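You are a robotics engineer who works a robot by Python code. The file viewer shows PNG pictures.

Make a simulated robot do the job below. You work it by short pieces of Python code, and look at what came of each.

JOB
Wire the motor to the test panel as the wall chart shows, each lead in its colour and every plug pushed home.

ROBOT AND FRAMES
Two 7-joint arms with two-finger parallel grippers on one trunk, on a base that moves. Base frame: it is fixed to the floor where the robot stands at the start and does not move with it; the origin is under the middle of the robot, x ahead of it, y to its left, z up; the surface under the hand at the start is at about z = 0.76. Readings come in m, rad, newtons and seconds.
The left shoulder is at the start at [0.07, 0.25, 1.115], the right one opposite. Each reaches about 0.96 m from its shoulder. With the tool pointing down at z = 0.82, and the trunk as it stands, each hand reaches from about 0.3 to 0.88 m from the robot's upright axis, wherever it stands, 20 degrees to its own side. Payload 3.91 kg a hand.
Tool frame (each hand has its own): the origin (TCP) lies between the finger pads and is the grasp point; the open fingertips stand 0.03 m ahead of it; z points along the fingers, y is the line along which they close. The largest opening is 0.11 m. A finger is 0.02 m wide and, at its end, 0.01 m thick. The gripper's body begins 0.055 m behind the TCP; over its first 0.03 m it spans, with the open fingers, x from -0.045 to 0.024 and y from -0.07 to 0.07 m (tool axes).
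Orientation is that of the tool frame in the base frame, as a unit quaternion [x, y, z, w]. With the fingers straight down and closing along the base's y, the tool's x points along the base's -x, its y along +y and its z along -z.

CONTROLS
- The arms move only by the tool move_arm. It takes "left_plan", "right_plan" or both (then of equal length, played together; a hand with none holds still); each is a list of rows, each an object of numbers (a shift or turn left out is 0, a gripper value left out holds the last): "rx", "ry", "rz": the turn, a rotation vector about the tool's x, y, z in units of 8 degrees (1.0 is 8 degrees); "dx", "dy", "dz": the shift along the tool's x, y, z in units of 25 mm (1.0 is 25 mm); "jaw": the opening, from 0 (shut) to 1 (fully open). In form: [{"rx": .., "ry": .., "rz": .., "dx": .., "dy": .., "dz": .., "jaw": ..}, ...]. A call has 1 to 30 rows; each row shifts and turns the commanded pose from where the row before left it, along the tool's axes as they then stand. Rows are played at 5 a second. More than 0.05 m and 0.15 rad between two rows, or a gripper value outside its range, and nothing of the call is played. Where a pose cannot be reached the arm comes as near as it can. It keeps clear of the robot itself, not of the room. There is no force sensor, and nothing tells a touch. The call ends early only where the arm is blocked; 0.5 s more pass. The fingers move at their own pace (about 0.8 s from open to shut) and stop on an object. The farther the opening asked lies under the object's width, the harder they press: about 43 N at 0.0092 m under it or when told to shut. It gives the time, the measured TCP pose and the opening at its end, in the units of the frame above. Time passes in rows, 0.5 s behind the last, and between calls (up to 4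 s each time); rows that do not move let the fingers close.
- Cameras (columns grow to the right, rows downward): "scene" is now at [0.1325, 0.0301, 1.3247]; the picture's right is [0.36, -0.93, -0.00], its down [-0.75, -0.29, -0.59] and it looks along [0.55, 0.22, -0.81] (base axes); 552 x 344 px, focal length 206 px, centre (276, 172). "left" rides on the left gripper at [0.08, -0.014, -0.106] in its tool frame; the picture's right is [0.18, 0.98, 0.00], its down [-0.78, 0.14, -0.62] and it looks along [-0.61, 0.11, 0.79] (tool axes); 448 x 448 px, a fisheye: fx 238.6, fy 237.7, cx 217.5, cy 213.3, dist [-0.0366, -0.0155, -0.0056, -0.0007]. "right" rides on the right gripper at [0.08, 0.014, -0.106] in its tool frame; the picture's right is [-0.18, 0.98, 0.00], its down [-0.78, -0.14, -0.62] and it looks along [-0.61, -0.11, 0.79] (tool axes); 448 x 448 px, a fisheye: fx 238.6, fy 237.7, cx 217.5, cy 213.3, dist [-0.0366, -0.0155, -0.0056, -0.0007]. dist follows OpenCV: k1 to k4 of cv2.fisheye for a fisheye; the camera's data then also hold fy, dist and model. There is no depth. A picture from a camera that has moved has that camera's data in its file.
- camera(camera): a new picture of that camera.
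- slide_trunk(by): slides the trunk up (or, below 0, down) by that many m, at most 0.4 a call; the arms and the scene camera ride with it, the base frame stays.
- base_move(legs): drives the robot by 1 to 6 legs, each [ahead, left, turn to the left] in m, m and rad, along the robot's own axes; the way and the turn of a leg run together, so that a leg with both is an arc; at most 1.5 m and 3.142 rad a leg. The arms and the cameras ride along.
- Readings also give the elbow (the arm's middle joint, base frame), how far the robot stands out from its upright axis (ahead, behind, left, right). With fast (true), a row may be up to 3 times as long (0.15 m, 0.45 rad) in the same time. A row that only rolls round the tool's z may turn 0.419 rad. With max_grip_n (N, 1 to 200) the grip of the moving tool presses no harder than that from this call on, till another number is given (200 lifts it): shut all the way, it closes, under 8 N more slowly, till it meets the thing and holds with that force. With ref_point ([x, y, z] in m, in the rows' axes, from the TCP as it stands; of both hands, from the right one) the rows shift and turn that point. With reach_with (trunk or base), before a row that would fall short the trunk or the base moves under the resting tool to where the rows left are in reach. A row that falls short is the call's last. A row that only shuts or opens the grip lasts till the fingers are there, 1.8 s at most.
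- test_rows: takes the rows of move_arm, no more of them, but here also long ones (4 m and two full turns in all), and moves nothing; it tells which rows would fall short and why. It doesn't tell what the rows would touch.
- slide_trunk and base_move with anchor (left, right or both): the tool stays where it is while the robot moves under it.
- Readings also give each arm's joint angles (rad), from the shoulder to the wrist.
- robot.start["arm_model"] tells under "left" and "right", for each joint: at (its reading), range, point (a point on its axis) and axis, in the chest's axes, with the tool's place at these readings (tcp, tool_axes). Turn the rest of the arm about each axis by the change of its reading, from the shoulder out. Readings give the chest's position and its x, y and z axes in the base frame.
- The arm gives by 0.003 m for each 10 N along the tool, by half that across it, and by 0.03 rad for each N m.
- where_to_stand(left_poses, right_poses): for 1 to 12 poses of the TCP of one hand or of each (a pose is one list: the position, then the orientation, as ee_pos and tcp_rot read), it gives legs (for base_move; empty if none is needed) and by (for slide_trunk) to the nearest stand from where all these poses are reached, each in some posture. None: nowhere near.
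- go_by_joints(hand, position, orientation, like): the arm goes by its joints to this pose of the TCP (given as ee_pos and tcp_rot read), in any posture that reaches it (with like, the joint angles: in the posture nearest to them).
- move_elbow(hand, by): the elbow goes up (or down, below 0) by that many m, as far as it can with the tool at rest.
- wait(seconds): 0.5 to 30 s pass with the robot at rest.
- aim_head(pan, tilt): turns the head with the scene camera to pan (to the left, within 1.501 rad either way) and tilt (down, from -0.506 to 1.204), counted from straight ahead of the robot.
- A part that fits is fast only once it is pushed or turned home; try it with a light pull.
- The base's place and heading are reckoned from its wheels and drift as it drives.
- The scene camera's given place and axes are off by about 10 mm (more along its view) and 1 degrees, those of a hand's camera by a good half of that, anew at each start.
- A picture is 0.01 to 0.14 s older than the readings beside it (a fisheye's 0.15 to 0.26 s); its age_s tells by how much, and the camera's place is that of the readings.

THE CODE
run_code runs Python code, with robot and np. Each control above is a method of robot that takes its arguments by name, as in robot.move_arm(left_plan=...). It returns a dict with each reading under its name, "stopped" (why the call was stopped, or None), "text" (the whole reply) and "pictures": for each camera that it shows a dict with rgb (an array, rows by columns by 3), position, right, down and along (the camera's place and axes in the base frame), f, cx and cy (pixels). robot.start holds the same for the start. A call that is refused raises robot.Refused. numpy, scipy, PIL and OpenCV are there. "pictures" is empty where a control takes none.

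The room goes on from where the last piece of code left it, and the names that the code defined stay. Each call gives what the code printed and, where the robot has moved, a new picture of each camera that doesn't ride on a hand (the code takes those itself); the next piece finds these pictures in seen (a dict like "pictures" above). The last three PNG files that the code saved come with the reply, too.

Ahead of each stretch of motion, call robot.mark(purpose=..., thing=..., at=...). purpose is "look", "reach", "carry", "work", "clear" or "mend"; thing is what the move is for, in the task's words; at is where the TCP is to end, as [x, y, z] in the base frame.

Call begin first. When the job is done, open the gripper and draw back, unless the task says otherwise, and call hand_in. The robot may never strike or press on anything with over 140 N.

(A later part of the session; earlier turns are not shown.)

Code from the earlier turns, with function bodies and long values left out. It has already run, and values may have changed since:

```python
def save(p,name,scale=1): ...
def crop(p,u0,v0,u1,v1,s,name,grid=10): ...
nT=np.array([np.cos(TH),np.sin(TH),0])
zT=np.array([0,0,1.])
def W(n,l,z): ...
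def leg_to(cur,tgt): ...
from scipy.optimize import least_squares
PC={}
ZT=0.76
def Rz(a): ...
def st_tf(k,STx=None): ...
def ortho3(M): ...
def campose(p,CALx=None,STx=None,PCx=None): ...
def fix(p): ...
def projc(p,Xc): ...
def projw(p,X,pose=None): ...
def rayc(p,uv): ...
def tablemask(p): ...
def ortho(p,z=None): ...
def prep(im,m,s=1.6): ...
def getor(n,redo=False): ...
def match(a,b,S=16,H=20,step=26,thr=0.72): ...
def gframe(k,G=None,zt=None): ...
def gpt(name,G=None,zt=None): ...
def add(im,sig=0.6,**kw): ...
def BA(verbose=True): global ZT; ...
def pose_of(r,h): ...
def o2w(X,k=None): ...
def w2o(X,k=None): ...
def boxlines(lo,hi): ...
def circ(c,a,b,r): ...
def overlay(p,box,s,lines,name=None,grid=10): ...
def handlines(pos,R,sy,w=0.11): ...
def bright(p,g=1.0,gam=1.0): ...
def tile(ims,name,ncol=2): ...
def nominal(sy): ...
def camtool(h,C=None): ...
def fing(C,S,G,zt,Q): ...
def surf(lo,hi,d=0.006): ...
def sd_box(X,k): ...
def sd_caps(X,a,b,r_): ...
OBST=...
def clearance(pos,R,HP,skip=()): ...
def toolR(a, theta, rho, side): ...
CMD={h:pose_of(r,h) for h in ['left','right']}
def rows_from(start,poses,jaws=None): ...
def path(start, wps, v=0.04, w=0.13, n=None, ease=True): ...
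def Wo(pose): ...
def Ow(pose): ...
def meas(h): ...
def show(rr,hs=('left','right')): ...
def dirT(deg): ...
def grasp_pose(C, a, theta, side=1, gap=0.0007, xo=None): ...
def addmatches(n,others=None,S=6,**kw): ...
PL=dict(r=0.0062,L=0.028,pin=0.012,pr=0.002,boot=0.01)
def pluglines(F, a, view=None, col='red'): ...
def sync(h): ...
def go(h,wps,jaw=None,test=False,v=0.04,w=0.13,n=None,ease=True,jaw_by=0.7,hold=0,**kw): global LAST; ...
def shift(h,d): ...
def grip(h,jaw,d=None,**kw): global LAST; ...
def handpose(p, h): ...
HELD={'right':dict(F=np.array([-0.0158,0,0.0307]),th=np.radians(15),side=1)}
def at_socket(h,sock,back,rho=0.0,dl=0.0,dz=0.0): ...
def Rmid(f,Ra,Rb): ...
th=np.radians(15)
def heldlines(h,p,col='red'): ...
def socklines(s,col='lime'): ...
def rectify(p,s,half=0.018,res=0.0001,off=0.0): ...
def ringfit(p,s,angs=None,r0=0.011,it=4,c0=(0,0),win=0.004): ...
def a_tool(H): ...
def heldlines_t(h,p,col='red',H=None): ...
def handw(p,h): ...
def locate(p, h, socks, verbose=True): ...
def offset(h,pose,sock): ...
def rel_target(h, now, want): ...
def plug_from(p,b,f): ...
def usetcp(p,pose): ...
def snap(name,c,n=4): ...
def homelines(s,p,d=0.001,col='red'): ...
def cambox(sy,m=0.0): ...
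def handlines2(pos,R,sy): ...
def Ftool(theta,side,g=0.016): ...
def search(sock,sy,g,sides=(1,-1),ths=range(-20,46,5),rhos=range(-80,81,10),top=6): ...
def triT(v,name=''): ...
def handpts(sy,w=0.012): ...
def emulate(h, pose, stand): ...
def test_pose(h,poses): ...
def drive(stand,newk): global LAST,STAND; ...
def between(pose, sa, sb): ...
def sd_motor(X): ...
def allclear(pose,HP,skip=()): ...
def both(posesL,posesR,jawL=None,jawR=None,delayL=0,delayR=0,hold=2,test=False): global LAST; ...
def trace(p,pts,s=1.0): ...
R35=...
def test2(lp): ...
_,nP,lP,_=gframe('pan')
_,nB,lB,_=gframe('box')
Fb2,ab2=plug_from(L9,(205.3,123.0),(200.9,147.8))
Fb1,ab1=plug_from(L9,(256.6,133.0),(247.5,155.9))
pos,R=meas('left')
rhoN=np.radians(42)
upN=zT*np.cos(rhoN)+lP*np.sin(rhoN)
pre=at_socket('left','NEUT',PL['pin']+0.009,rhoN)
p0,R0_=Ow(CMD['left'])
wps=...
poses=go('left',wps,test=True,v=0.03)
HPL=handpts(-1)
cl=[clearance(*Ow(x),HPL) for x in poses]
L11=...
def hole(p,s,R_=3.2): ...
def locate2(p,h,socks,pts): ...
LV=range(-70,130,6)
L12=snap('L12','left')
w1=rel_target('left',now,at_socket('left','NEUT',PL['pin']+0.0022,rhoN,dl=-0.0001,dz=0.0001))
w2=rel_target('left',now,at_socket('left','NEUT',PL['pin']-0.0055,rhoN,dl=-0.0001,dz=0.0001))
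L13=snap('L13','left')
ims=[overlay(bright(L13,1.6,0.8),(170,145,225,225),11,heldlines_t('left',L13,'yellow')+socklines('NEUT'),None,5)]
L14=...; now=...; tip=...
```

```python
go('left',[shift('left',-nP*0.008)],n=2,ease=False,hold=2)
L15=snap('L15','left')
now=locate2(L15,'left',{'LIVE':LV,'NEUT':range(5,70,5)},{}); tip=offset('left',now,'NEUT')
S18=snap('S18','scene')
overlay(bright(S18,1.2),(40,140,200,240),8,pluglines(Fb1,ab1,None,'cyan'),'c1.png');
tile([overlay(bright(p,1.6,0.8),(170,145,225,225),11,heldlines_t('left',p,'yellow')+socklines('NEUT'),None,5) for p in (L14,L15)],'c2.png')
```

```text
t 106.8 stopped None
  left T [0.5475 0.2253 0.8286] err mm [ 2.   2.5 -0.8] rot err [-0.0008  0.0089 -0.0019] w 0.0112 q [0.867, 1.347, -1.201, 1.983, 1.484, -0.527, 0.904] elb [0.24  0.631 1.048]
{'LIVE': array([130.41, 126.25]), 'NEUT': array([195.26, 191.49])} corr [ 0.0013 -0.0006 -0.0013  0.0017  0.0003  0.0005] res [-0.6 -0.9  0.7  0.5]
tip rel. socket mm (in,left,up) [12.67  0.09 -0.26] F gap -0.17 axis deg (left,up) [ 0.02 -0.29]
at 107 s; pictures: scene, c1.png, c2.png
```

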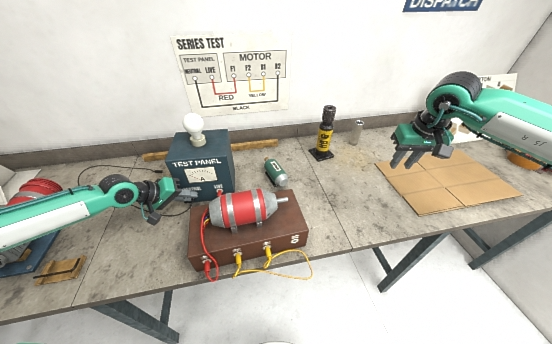

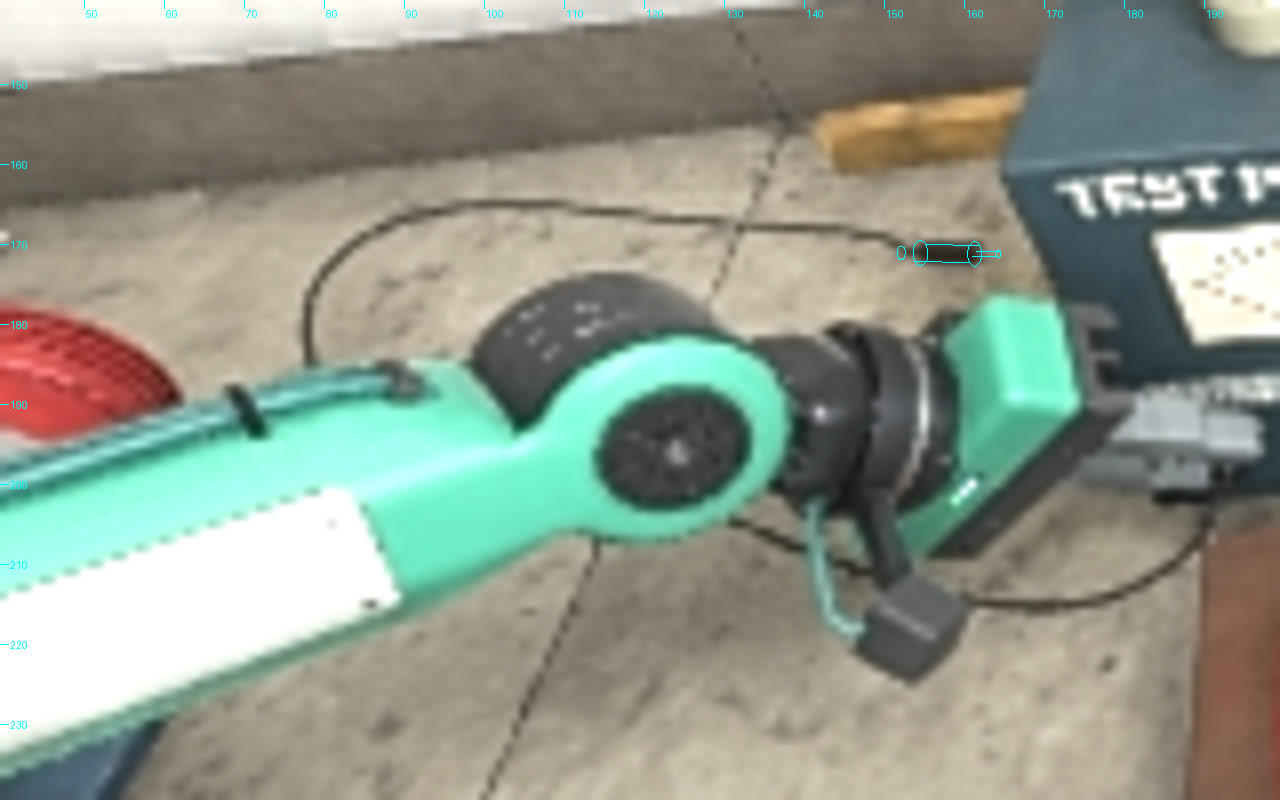

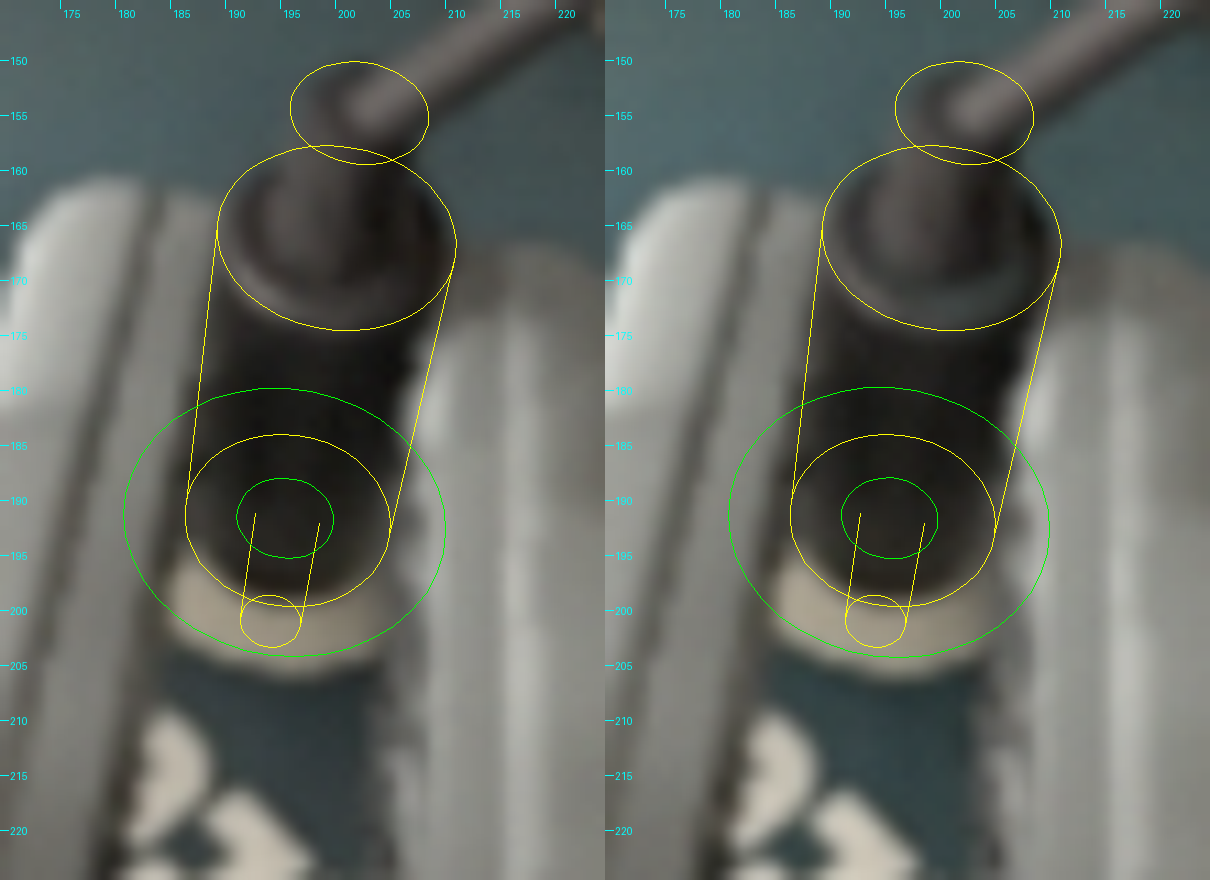

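```python
OBST['bN']=lambda X:sd_caps(X,gpt('NEUT'),gpt('NEUT')-nP*0.04,0.007)
gB1=grasp_pose(Fb1-ab1*0.016,ab1,th,gap=0.0006); hov=(gB1[0]+zT*0.035,gB1[1])
p0,R0_=Ow(CMD['left'])
wps=[(p0-R0_[:,2]*0.04,R0_),(W(0.525,0.325,0.895),Rmid(0.2,R0_,hov[1])),(W(0.64,0.385,0.885),Rmid(0.7,R0_,hov[1])),hov]
poses=go('left',wps,test=True,v=0.035)
cl=[clearance(*Ow(x),handpts(-1,0.033)) for x in poses]; print([ (round(c[0],3),c[1],c[2]) for c in cl])
if min(c[0] for c in cl[2:])>0.01:
    robot.mark(purpose="clear",thing="black plug in NEUTRAL",at=[float(x) for x in w2o(wps[0][0])])
    grip('left',0.3)
    robot.mark(purpose="reach",thing="black lead's second plug",at=[float(x) for x in w2o(gB1[0])])
    go('left',wps,v=0.035,hold=2)
    L16=snap('L16','left'); S19=snap('S19','scene')
    overlay(bright(L16,1.5,0.8),(165,100,245,190),11,pluglines(Fb1,ab1,fix(L16)['position'],'cyan'),'c1.png',5)
    crop(S19,60,140,330,295,5,'c2.png')
```

```text
18 rows
every row is in reach
[(-0.001, 'fing', 'bN'), (0.02, 'fing', 'pan'), (0.03, 'fing', 'pan'), (0.042, 'fing', 'pan'), (0.054, 'fing', 'pan'), (0.061, 'fing', 'pan'), (0.067, 'fing', 'pan'), (0.072, 'fing', 'pan'), (0.079, 'fing', 'pan'), (0.086, 'fing', 'pan'), (0.093, 'fing', 'table'), (0.092, 'fing', 'table'), (0.089, 'fing', 'table'), (0.082, 'fing', 'table'), (0.069, 'fing', 'table'), (0.054, 'fing', 'table'), (0.041, 'fing', 'table'), (0.034, 'fing', 'stick')]
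t 107.4 stopped None
  left T [0.5455 0.2238 0.829 ] err mm [ 0.8  0.3 -0.4] rot err [-0.0028 -0.0014 -0.0031] w 0.0329 q [0.866, 1.347, -1.201, 1.986, 1.475, -0.52, 0.911] elb [0.24  0.63  1.049]
t 111.5 stopped None
  left T [0.7719 0.3782 0.8263] err mm [1.7 1.7 0.3] rot err [ 0.0001 -0.0022  0.0006] w 0.0329 q [1.29, 0.757, -1.155, 0.593, 1.538, -1.557, -1.723] elb [0.404 0.453 1.036]
at 112 s; pictures: scene, c1.png, c2.png
```

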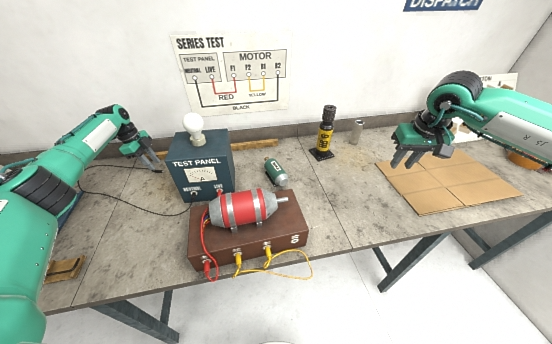

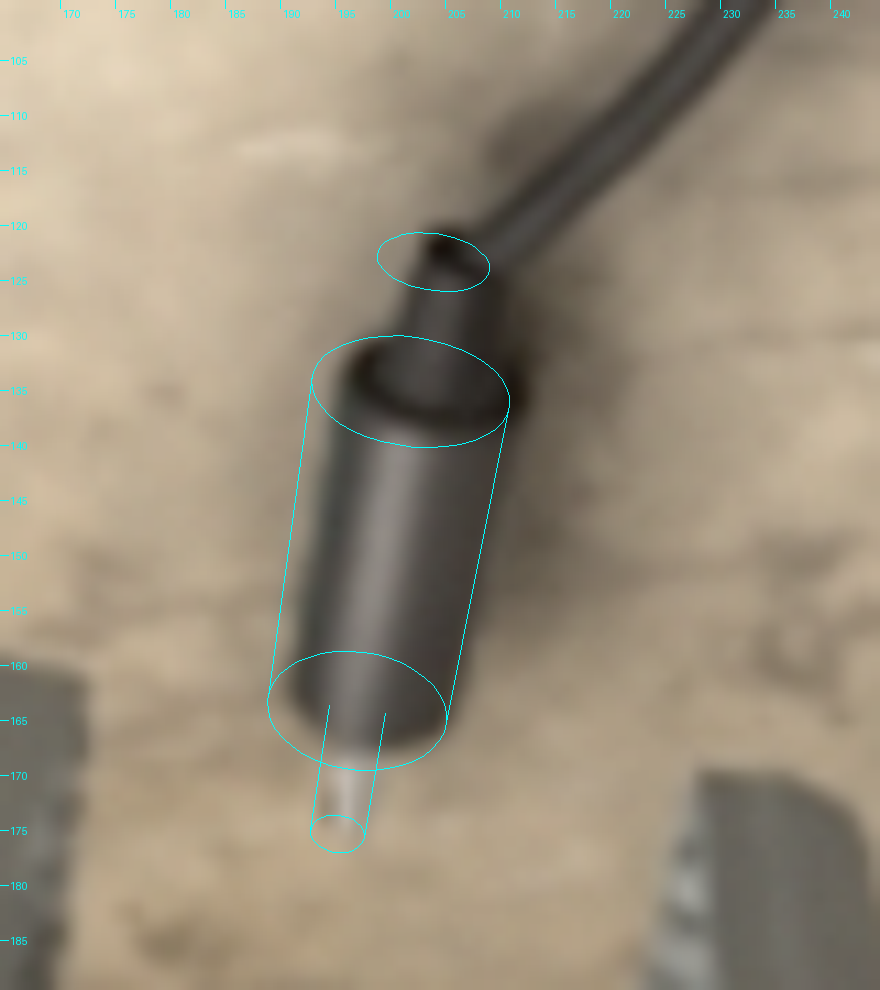

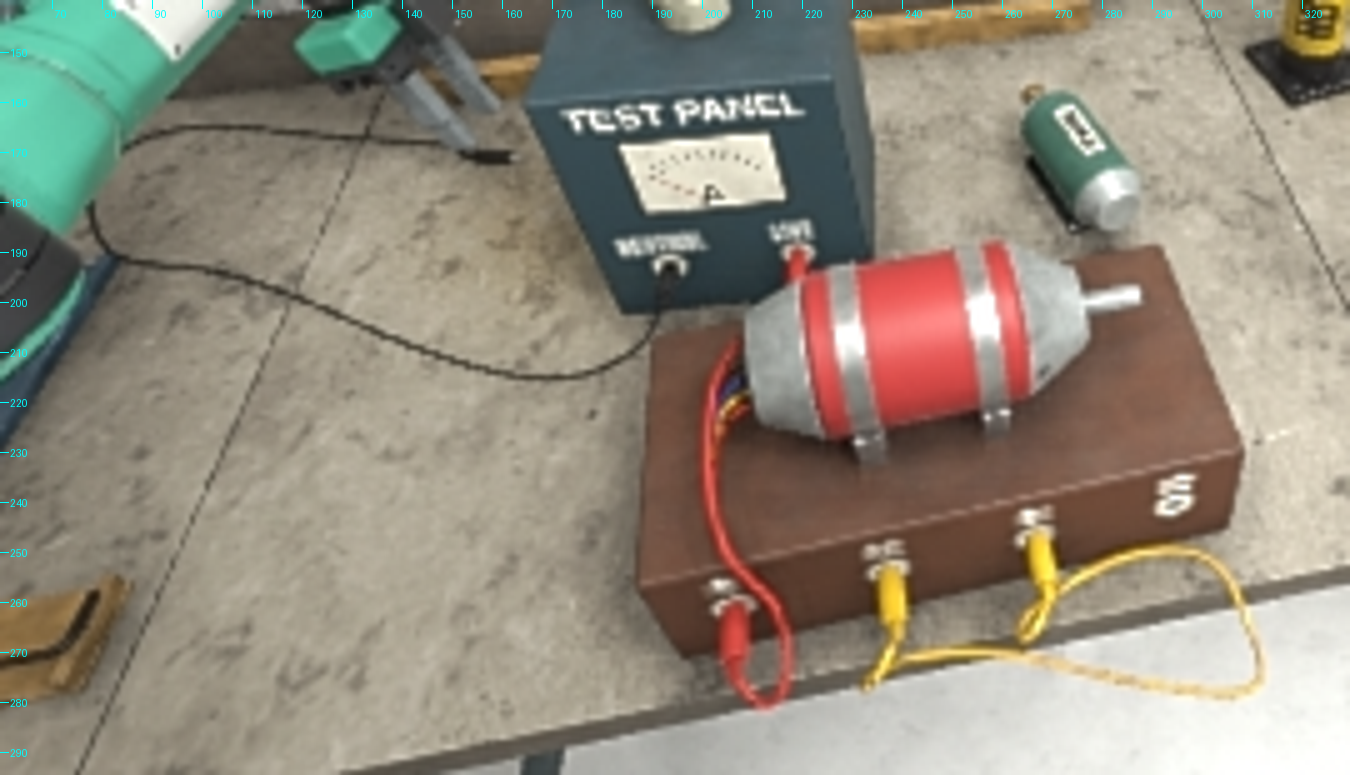

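```python
Fb1,ab1=plug_from(L16,(203.7,133.9),(198.2,162.9))
gB1=grasp_pose(Fb1-ab1*0.016,ab1,th,gap=0.0006)
now=handw(L16,'left')
go('left',[rel_target('left',now,gB1)],v=0.018,hold=2)
L17=snap('L17','left')
HELD['left']=dict(F=Ftool(th,1,0.016),th=th,side=1); print(HELD['left'])
tile([overlay(bright(L17,1.5,0.8),(160,130,240,215),9,pluglines(Fb1,ab1,fix(L17)['position'],'cyan'),None,5),overlay(bright(L17,1.5,0.8),(160,130,240,215),9,heldlines_t('left',L17,'yellow'),None,5)],'c1.png')
pos,R=handw(L17,'left'); print('lowest corner over bench',(pos+R@[0.01,0,0.03])[2]-ZT,R.T@(Fb1-pos))
```

```text
len 0.0278 dir -104.8 F [0.7652 0.3562 0.7652]
t 112.8 stopped None
  left T [0.7703 0.3801 0.7915] err mm [0.2 2.9 0.9] rot err [-0.0026 -0.0021 -0.0038] w 0.033 q [1.253, 0.717, -1.145, 0.515, 1.531, -1.518, -1.791] elb [0.405 0.439 1.025]
{'F': array([-0.0155,  0.    ,  0.0312]), 'th': np.float64(0.2617993877991494), 'side': 1}
lowest corner over bench 0.0010281042657082073 [-0.0167  0.0013  0.0316]
at 113 s; pictures: scene, c1.png
```

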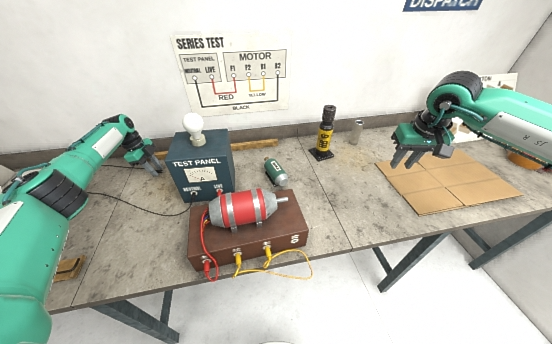

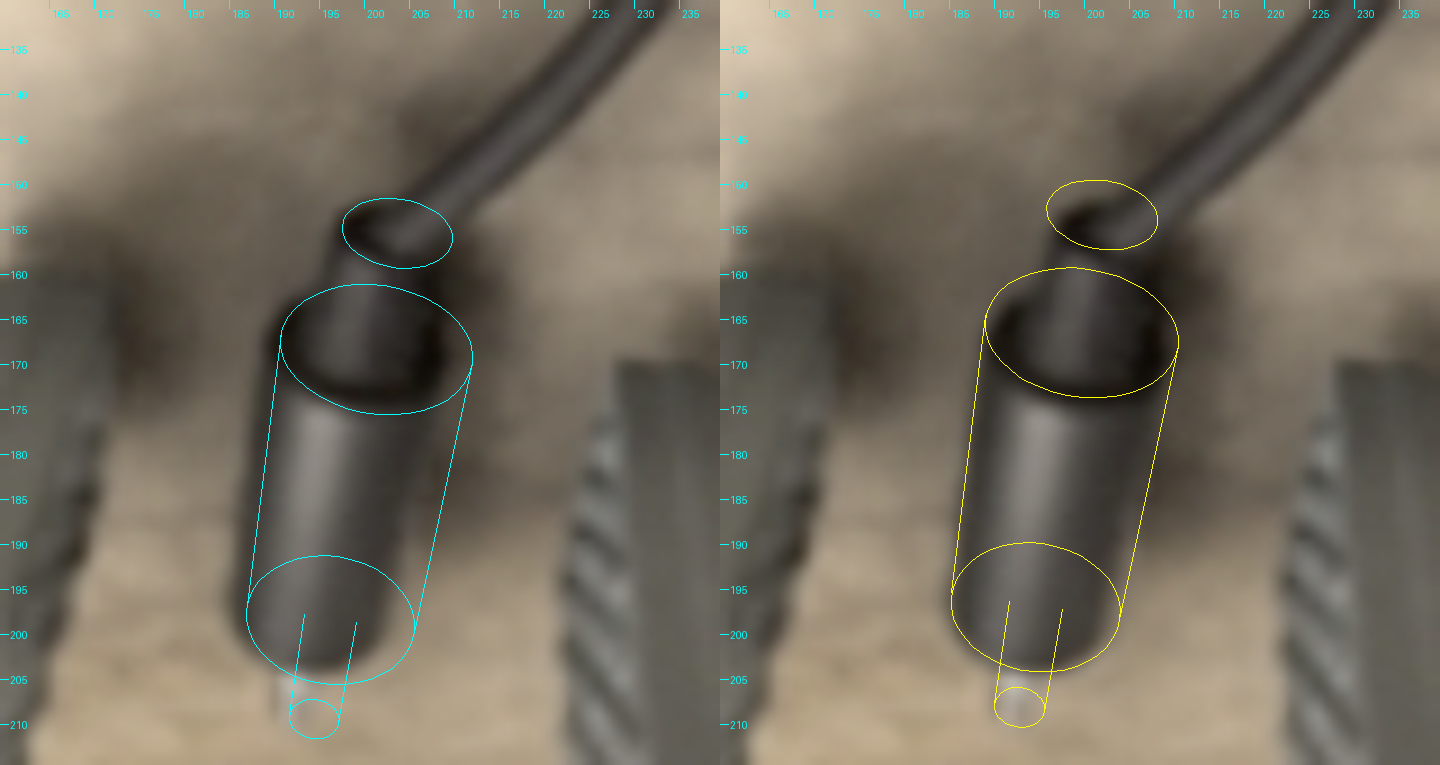

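```python
grip('left',0.0,d=[0,0,-0.0002])
pos,R=meas('left'); print(R.T@(Fb1-pos))
HELD['left']['F']=np.array([-0.0162,0.0002,0.0314])
pre=at_socket('left','B2',PL['pin']+0.009)
p0,R0_=Ow(CMD['left'])
wps=[(p0+zT*0.035-nT*0.005,R0_),(W(0.64,0.375,0.92),toolR(dirT(-85),th,0,1)),(W(0.48,0.28,0.995),toolR(dirT(-50),th,0,1)),(W(0.385,0.08,1.01),toolR(dirT(-15),th,0,1)),(W(0.29,-0.085,0.95),pre[1]),(pre[0]-nB*0.012+zT*0.025-lB*0.008,pre[1]),pre]
poses=go('left',wps,test=True,v=0.035)
HPL=handpts(-1); HPL['plug']=np.array([HELD['left']['F']+a_tool(HELD['left'])*PL['pin']])
cl=[clearance(*Ow(x),HPL) for x in poses]; print([ (round(c[0],3),c[1],c[2]) for c in cl])
```

```text
t 113.5 stopped None
  left T [0.77   0.3806 0.7915] err mm [-0.3  3.2  1.1] rot err [-0.0041 -0.0008 -0.004 ] w 0.0113 q [1.253, 0.716, -1.145, 0.51, 1.529, -1.518, -1.792] elb [0.408 0.441 1.022]
[-0.0172  0.0017  0.0319]
29 rows
every row is in reach
[(0.013, 'fing', 'table'), (0.037, 'fing', 'table'), (0.062, 'fing', 'table'), (0.085, 'fing', 'table'), (0.101, 'plug', 'pan'), (0.096, 'plug', 'pan'), (0.089, 'plug', 'pan'), (0.078, 'plug', 'pan'), (0.064, 'plug', 'pan'), (0.055, 'plug', 'pan'), (0.058, 'plug', 'pan'), (0.068, 'plug', 'pan'), (0.078, 'plug', 'pan'), (0.088, 'plug', 'pan'), (0.077, 'fing', 'motor'), (0.058, 'fing', 'motor'), (0.05, 'fing', 'motor'), (0.044, 'fing', 'motor'), (0.045, 'fing', 'motor'), (0.045, 'plug', 'motor'), (0.041, 'plug', 'motor'), (0.053, 'fing', 'motor'), (0.076, 'fing', 'motor'), (0.08, 'plug', 'motor'), (0.067, 'plug', 'box'), (0.036, 'plug', 'box'), (0.021, 'plug', 'box'), (0.016, 'plug', 'box'), (0.009, 'plug', 'box')]
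at 114 s; pictures: scene
```

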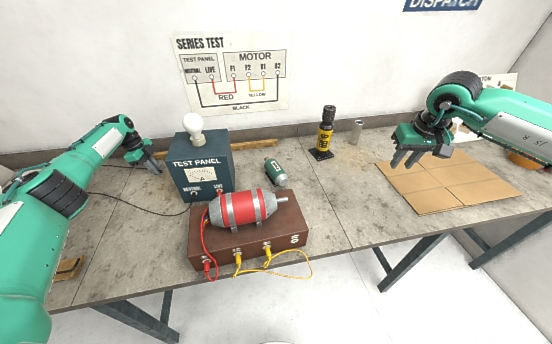

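```python
robot.mark(purpose="carry",thing="black lead's second plug to B2",at=[float(x) for x in w2o(at_socket('left','B2',0)[0])])
go('left',wps[:4]+[(W(0.295,-0.075,0.96),pre[1]),(W(0.272,-0.088,0.90),pre[1])],v=0.035,hold=1)
L18=snap('L18','left'); S20=snap('S20','scene'); R38=snap('R38','right')
save(L18,'left.png',2.5); crop(S20,60,140,350,320,5,'c2.png'); crop(bright(R38,1.3),280,20,448,260,5,'c3.png')
```

```text
t 120.0 stopped None
  left T [ 0.2732 -0.0874  0.8981] err mm [ 0.8  1.  -1.9] rot err [-0.0003  0.0008 -0.0059] w 0.0113 q [1.55, 0.166, -1.644, 2.136, 1.314, -1.689, 2.278] elb [0.445 0.218 1.106]
at 120 s; pictures: scene, left.png, c2.png, c3.png
```

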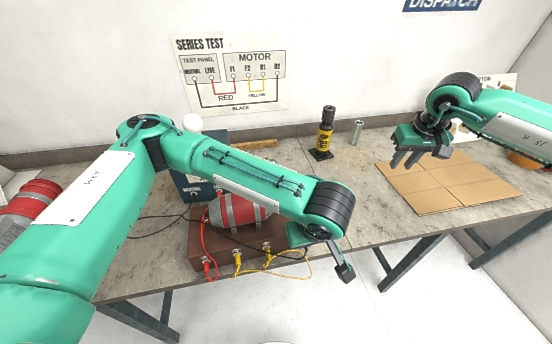

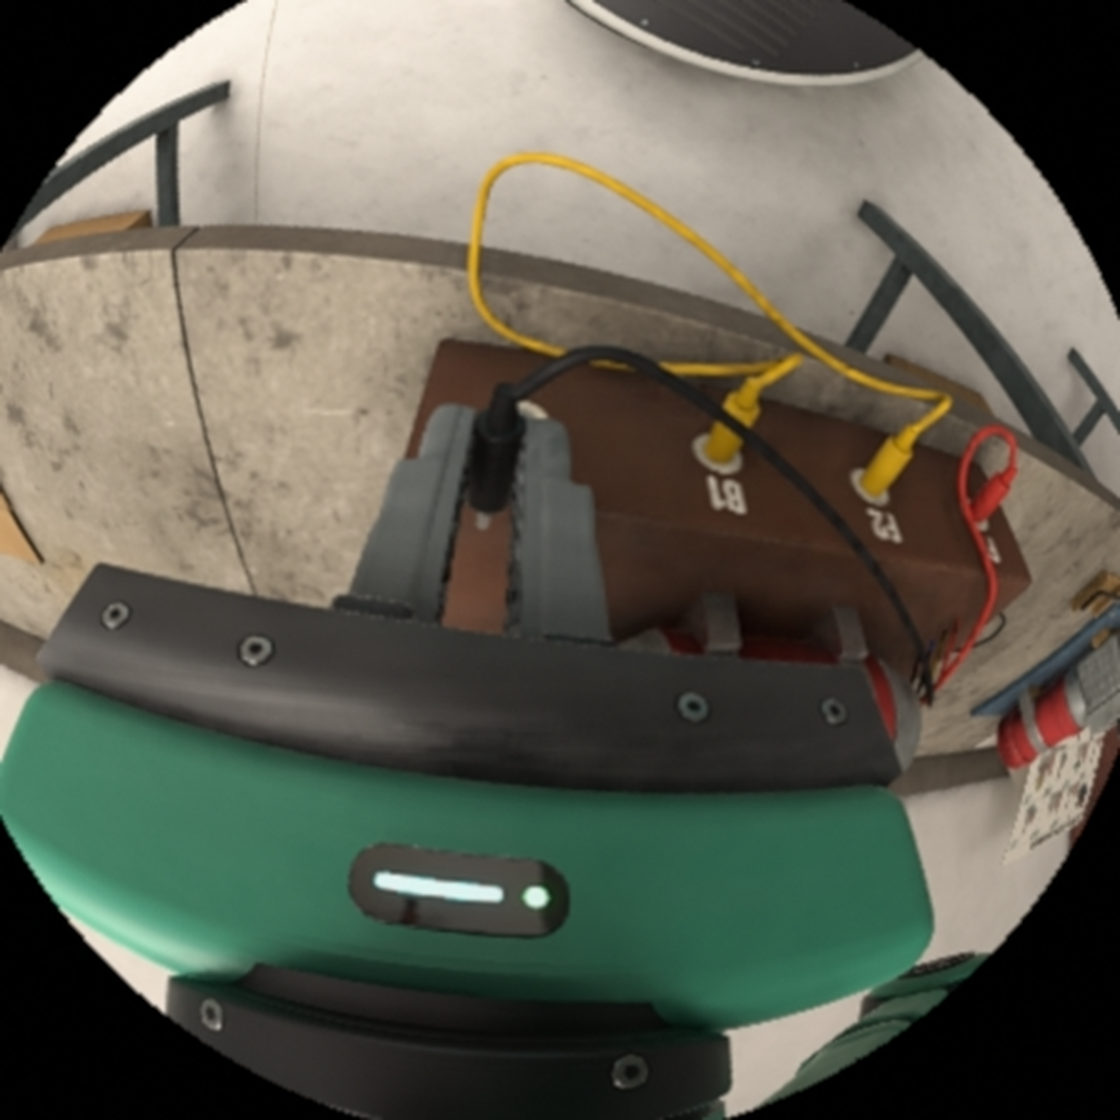

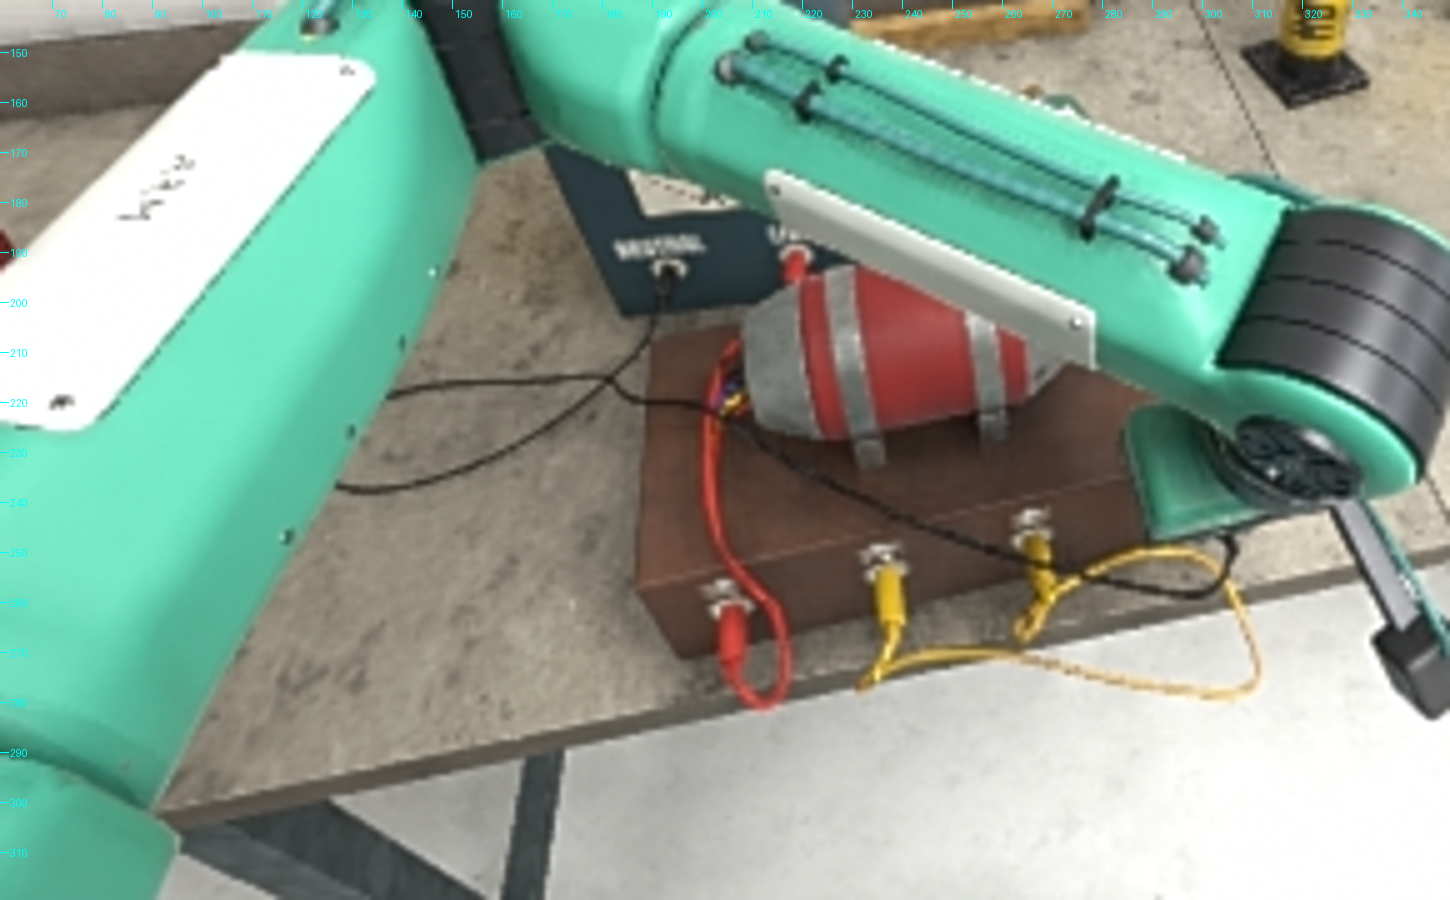

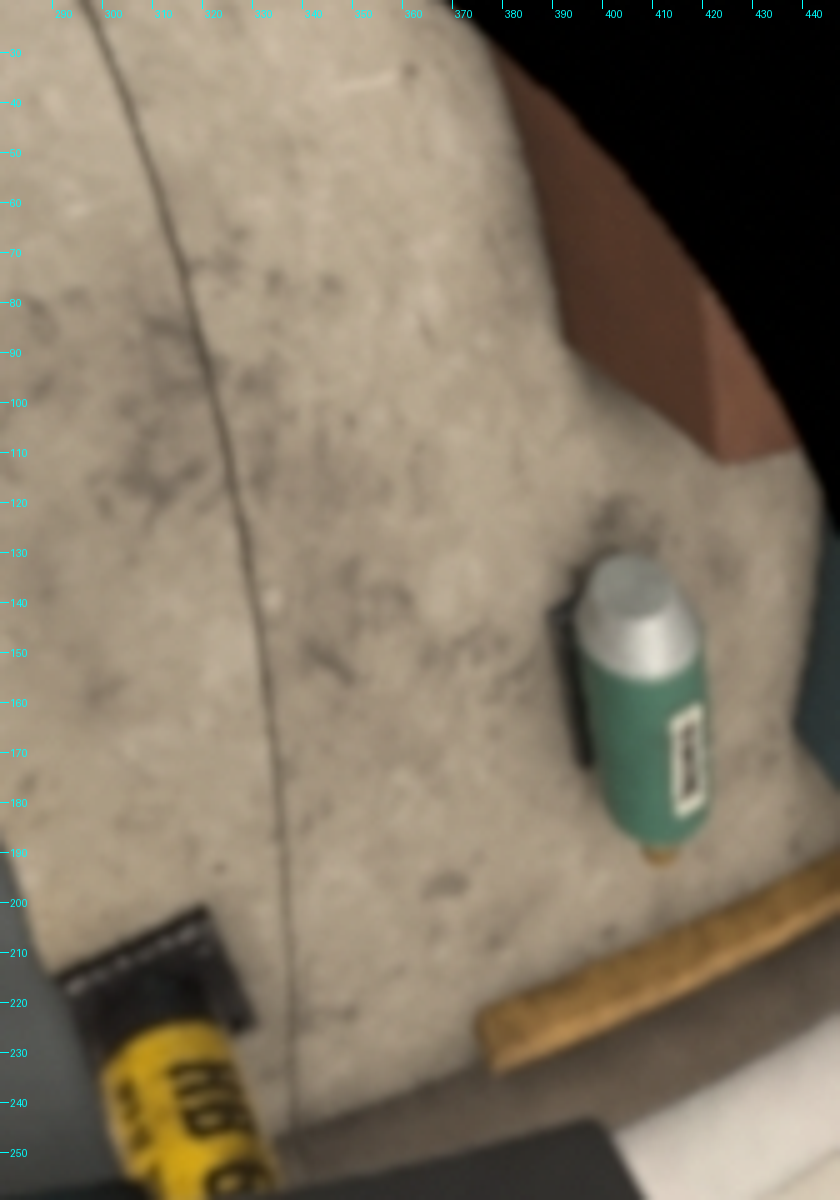

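```python
overlay(bright(L18,1.6,0.8),(165,135,235,220),10,heldlines_t('left',L18,'yellow')+socklines('B2'),'c2.png',5)
now=meas('left'); pre=at_socket('left','B2',PL['pin']+0.0055)
go('left',[rel_target('left',now,(pre[0]+zT*0.02-nB*0.006,pre[1])),rel_target('left',now,pre)],v=0.018,hold=2)
L19=snap('L19','left')
overlay(bright(L19,1.8,0.75),(165,135,365,260),7,heldlines_t('left',L19,'yellow')+socklines('B2')+socklines('B1')+socklines('F2'),'c1.png');
```

```text
t 121.7 stopped None
  left T [ 0.2822 -0.0793  0.8356] err mm [ 0.3  1.8 -0.7] rot err [ 0.0014  0.0062 -0.0035] w 0.0113 q [1.459, 0.192, -1.749, 2.114, 1.171, -1.628, 2.269] elb [0.442 0.226 1.067]
at 122 s; pictures: scene, c2.png, c1.png
```

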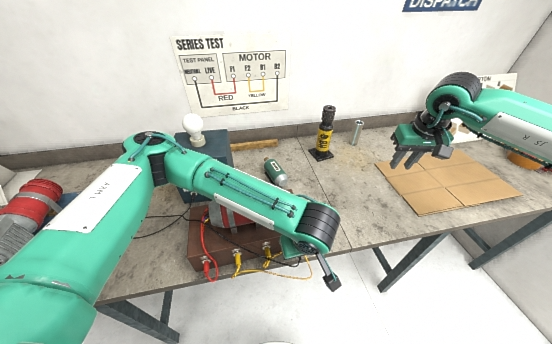

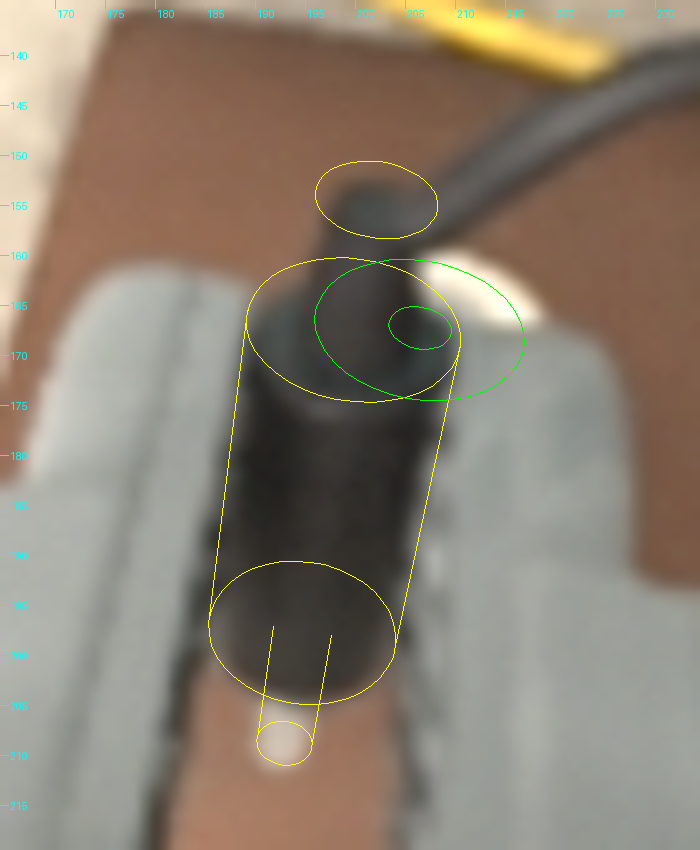

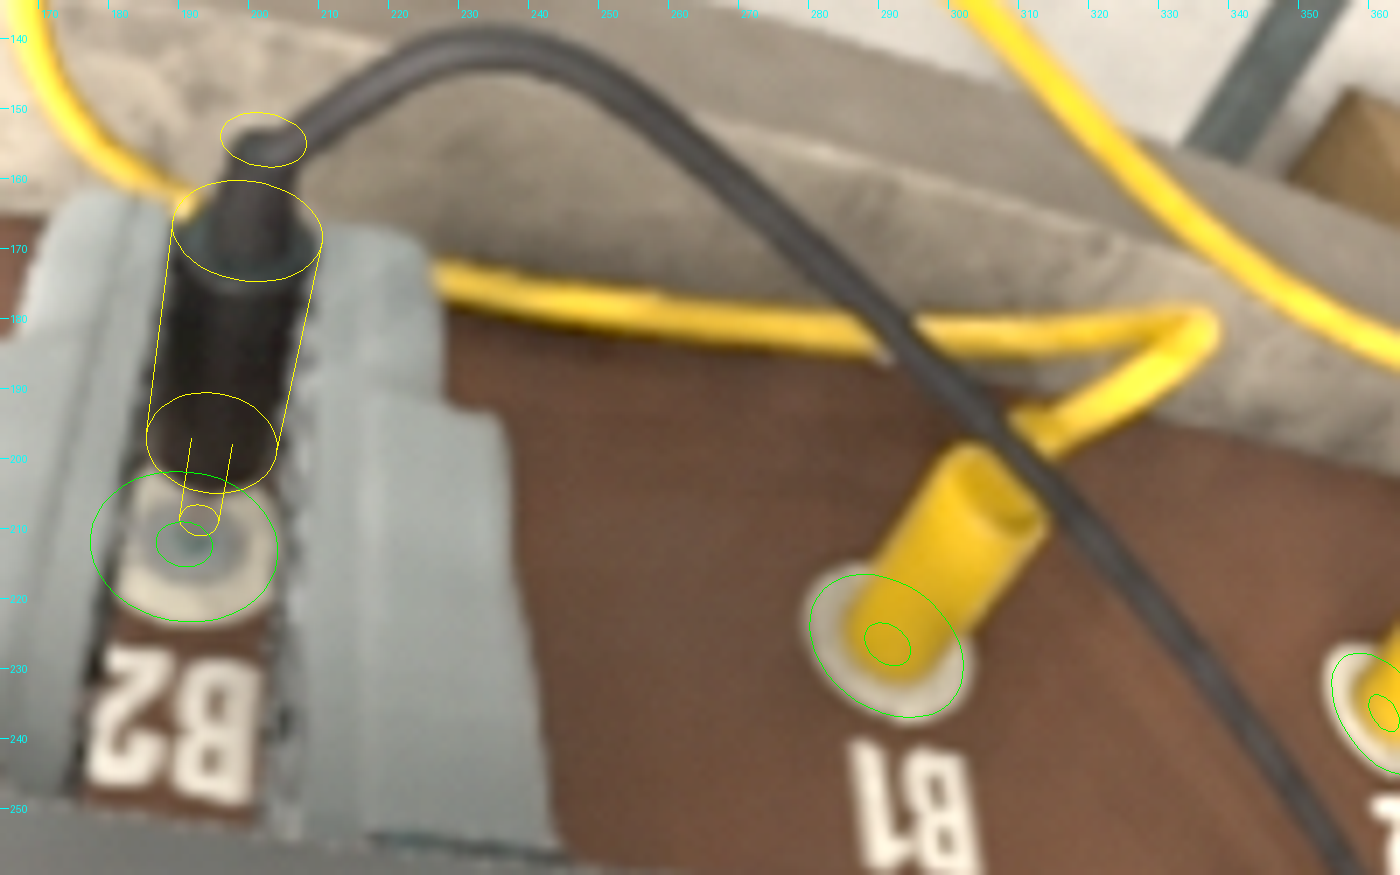

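```python
HELD['left']['F']=np.array([-0.0164,0.0,0.0317])
SB={'B2':range(25,125,5),'B1':range(30,250,6),'F2':range(60,230,6)}
now=locate2(L19,'left',SB,{}); offset('left',now,'B2')
tile([overlay(bright(L19,1.8,0.75),(170,180,220,230),14,heldlines_t('left',L19,'yellow')+socklines('B2'),None,5),crop(bright(L19,1.8,0.75),170,180,220,230,14,'t.jpg',5)],'c1.png')
```

```text
{'B2': array([191.5 , 211.66]), 'B1': array([291.63, 226.02]), 'F2': array([361.96, 235.88])} corr [-0.0005  0.0003 -0.0008 -0.0005  0.0005 -0.0002] res [-0.1  0.1 -0.5 -0.1  0.8  0.1]
tip rel. socket mm (in,left,up) [-5.86  0.49  1.69] F gap 18.36 axis deg (left,up) [ 0.22 -0.17]
at 122 s; pictures: c1.png
```

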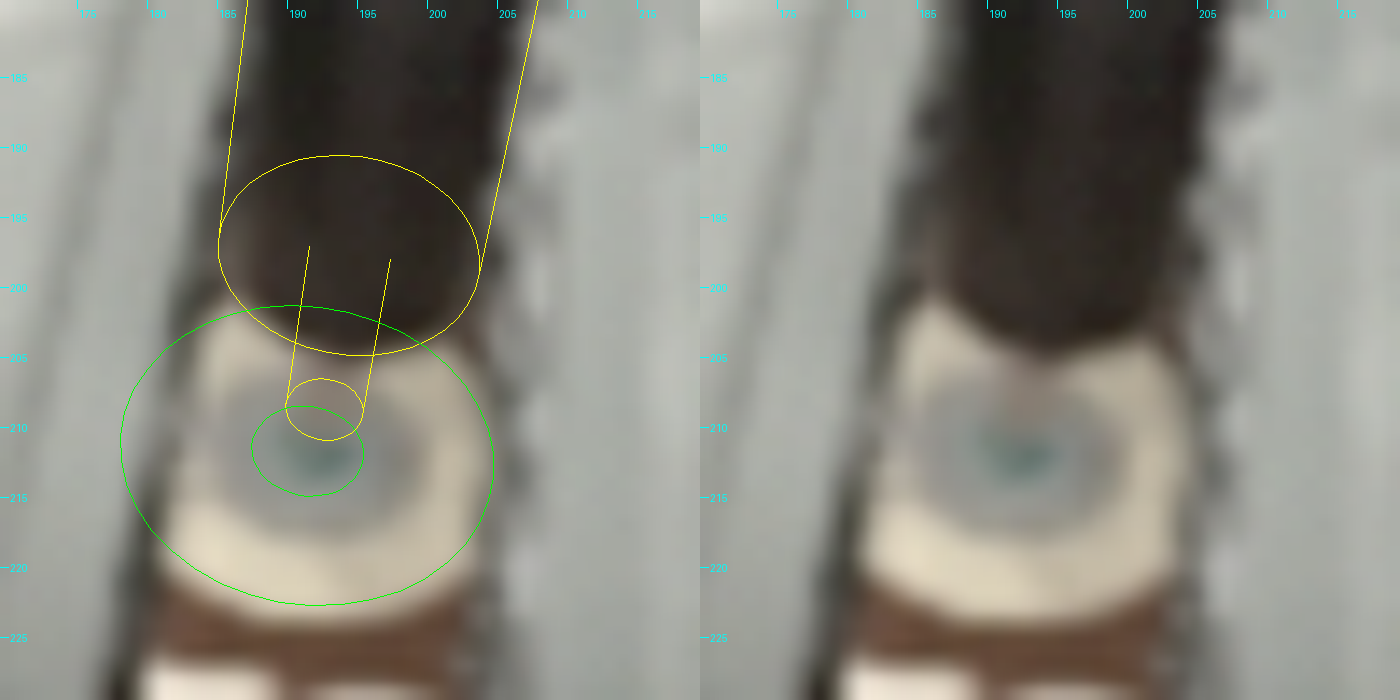

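```python
robot.mark(purpose="work",thing="push black plug home in B2",at=[float(x) for x in w2o(at_socket('left','B2',0)[0])])
w1=rel_target('left',now,at_socket('left','B2',PL['pin']+0.0025,dl=0.0002,dz=0.0003)); w2=rel_target('left',now,at_socket('left','B2',PL['pin']-0.0055,dl=0.0002,dz=0.0003))
go('left',[w1,w2],v=0.0025,ease=False,hold=2)
L20=snap('L20','left')
SB2={'B2':range(55,120,5),'B1':range(30,250,6),'F2':range(60,230,6)}
now=locate2(L20,'left',SB2,{}); tip=offset('left',now,'B2')
ims=[overlay(bright(L20,1.6,0.8),(170,145,225,230),11,heldlines_t('left',L20,'yellow')+socklines('B2'),None,5)]
if tip@nB>0.0025:
    go('left',[shift('left',nB*0.0145)],v=0.004,ease=False,hold=2)
    L21=snap('L21','left')
    now=locate2(L21,'left',SB2,{}); tip=offset('left',now,'B2')
    ims.append(overlay(bright(L21,1.6,0.8),(170,145,225,230),11,heldlines_t('left',L21,'yellow')+socklines('B2'),None,5))
tile(ims,'c1.png')
```

```text
t 123.2 stopped None
  left T [ 0.2935 -0.0787  0.8348] err mm [ 0.1  2.2 -0. ] rot err [0.0009 0.0036 0.004 ] w 0.0113 q [1.459, 0.209, -1.751, 2.103, 1.161, -1.616, 2.246] elb [0.44  0.232 1.067]
{'B2': array([193.34, 204.61]), 'B1': array([297.23, 220.88]), 'F2': array([368.47, 232.45])} corr [-0.0008 -0.0008 -0.0018  0.0007  0.0005 -0.0003] res [-0.7 -0.1  0.3 -0.1  0.6  0.1]
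tip rel. socket mm (in,left,up) [3.97 0.12 0.66] F gap 8.53 axis deg (left,up) [0.37 0.06]
t 124.5 stopped None
  left T [ 0.2989 -0.0785  0.8362] err mm [-8.2 -1.5  1.4] rot err [-0.0075  0.0162 -0.0007] w 0.0113 q [1.464, 0.227, -1.754, 2.086, 1.175, -1.587, 2.21] elb [0.44  0.239 1.071]
{'B2': array([194.45, 197.95]), 'B1': array([301.46, 215.06]), 'F2': array([373.39, 227.58])} corr [-0.001  -0.0001 -0.0001  0.0001 -0.0009  0.0006] res [-0.1 -0.1 -0.2 -0.2  0.1  0.3]
tip rel. socket mm (in,left,up) [10.94 -0.01  0.86] F gap 1.56 axis deg (left,up) [ 0.05 -0.76]
at 125 s; pictures: scene, c1.png
```

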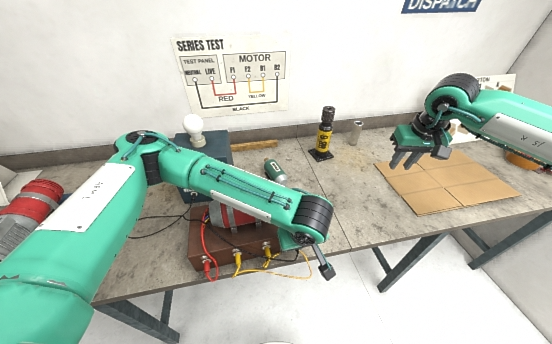

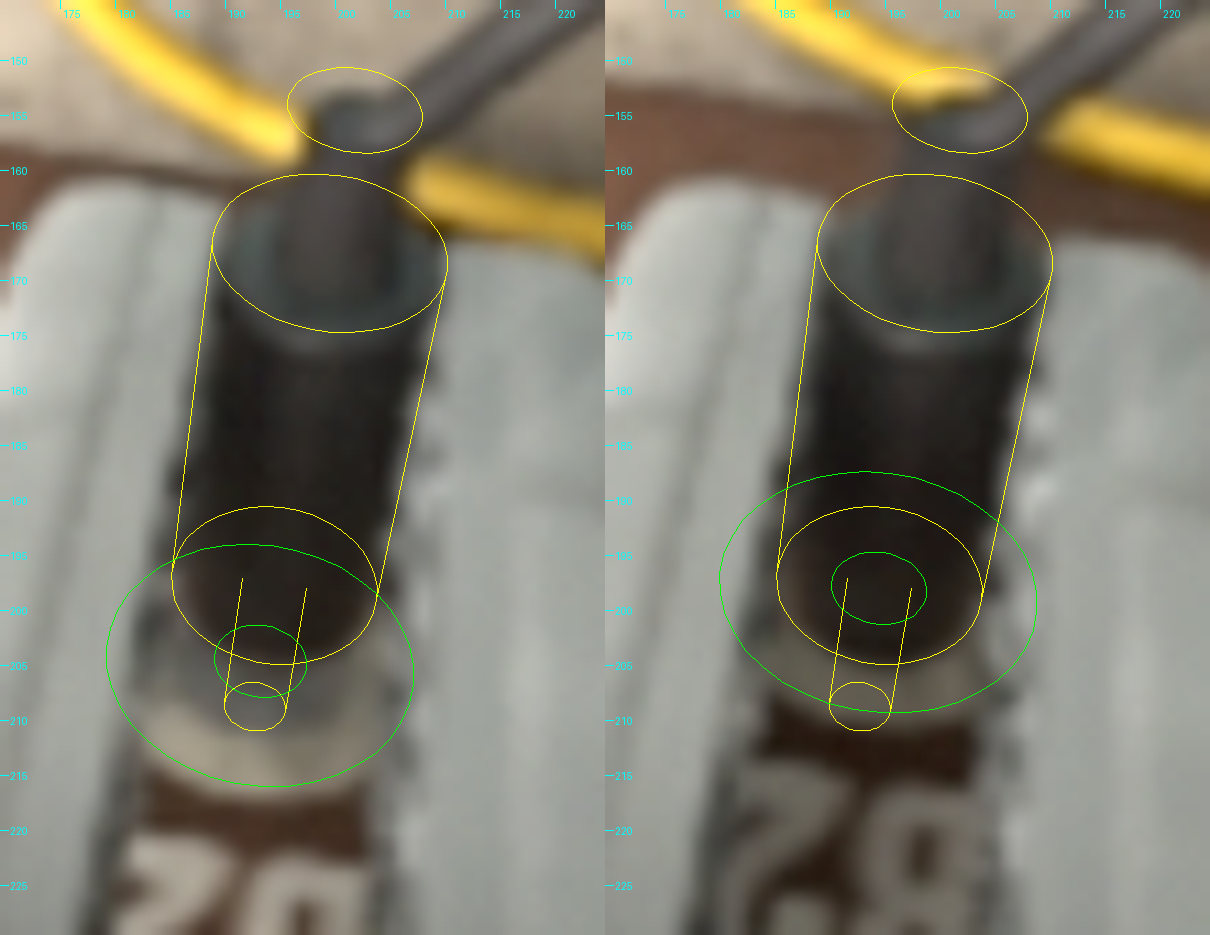

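```python
S21=snap('S21','scene')
tile([overlay(bright(L21,1.8,0.7),(170,145,225,220),11,homelines('B2',L21,0.0,'cyan'),None,5),overlay(bright(L21,1.8,0.7),(280,160,335,235),11,homelines('B1',L21,0.0,'cyan'),None,5),
      overlay(bright(L14,1.8,0.7),(170,145,225,220),11,homelines('NEUT',L14,0.0,'cyan'),None,5),overlay(bright(R35,1.8,0.7),(190,145,245,220),11,homelines('F1',R35,0.0,'cyan'),None,5)],'c1.png')
tile([crop(p,165,100,235,160,9,'t.jpg',0) for p in (S19,S21)],'c2.png')
```

```text
at 125 s; pictures: c1.png, c2.png
```

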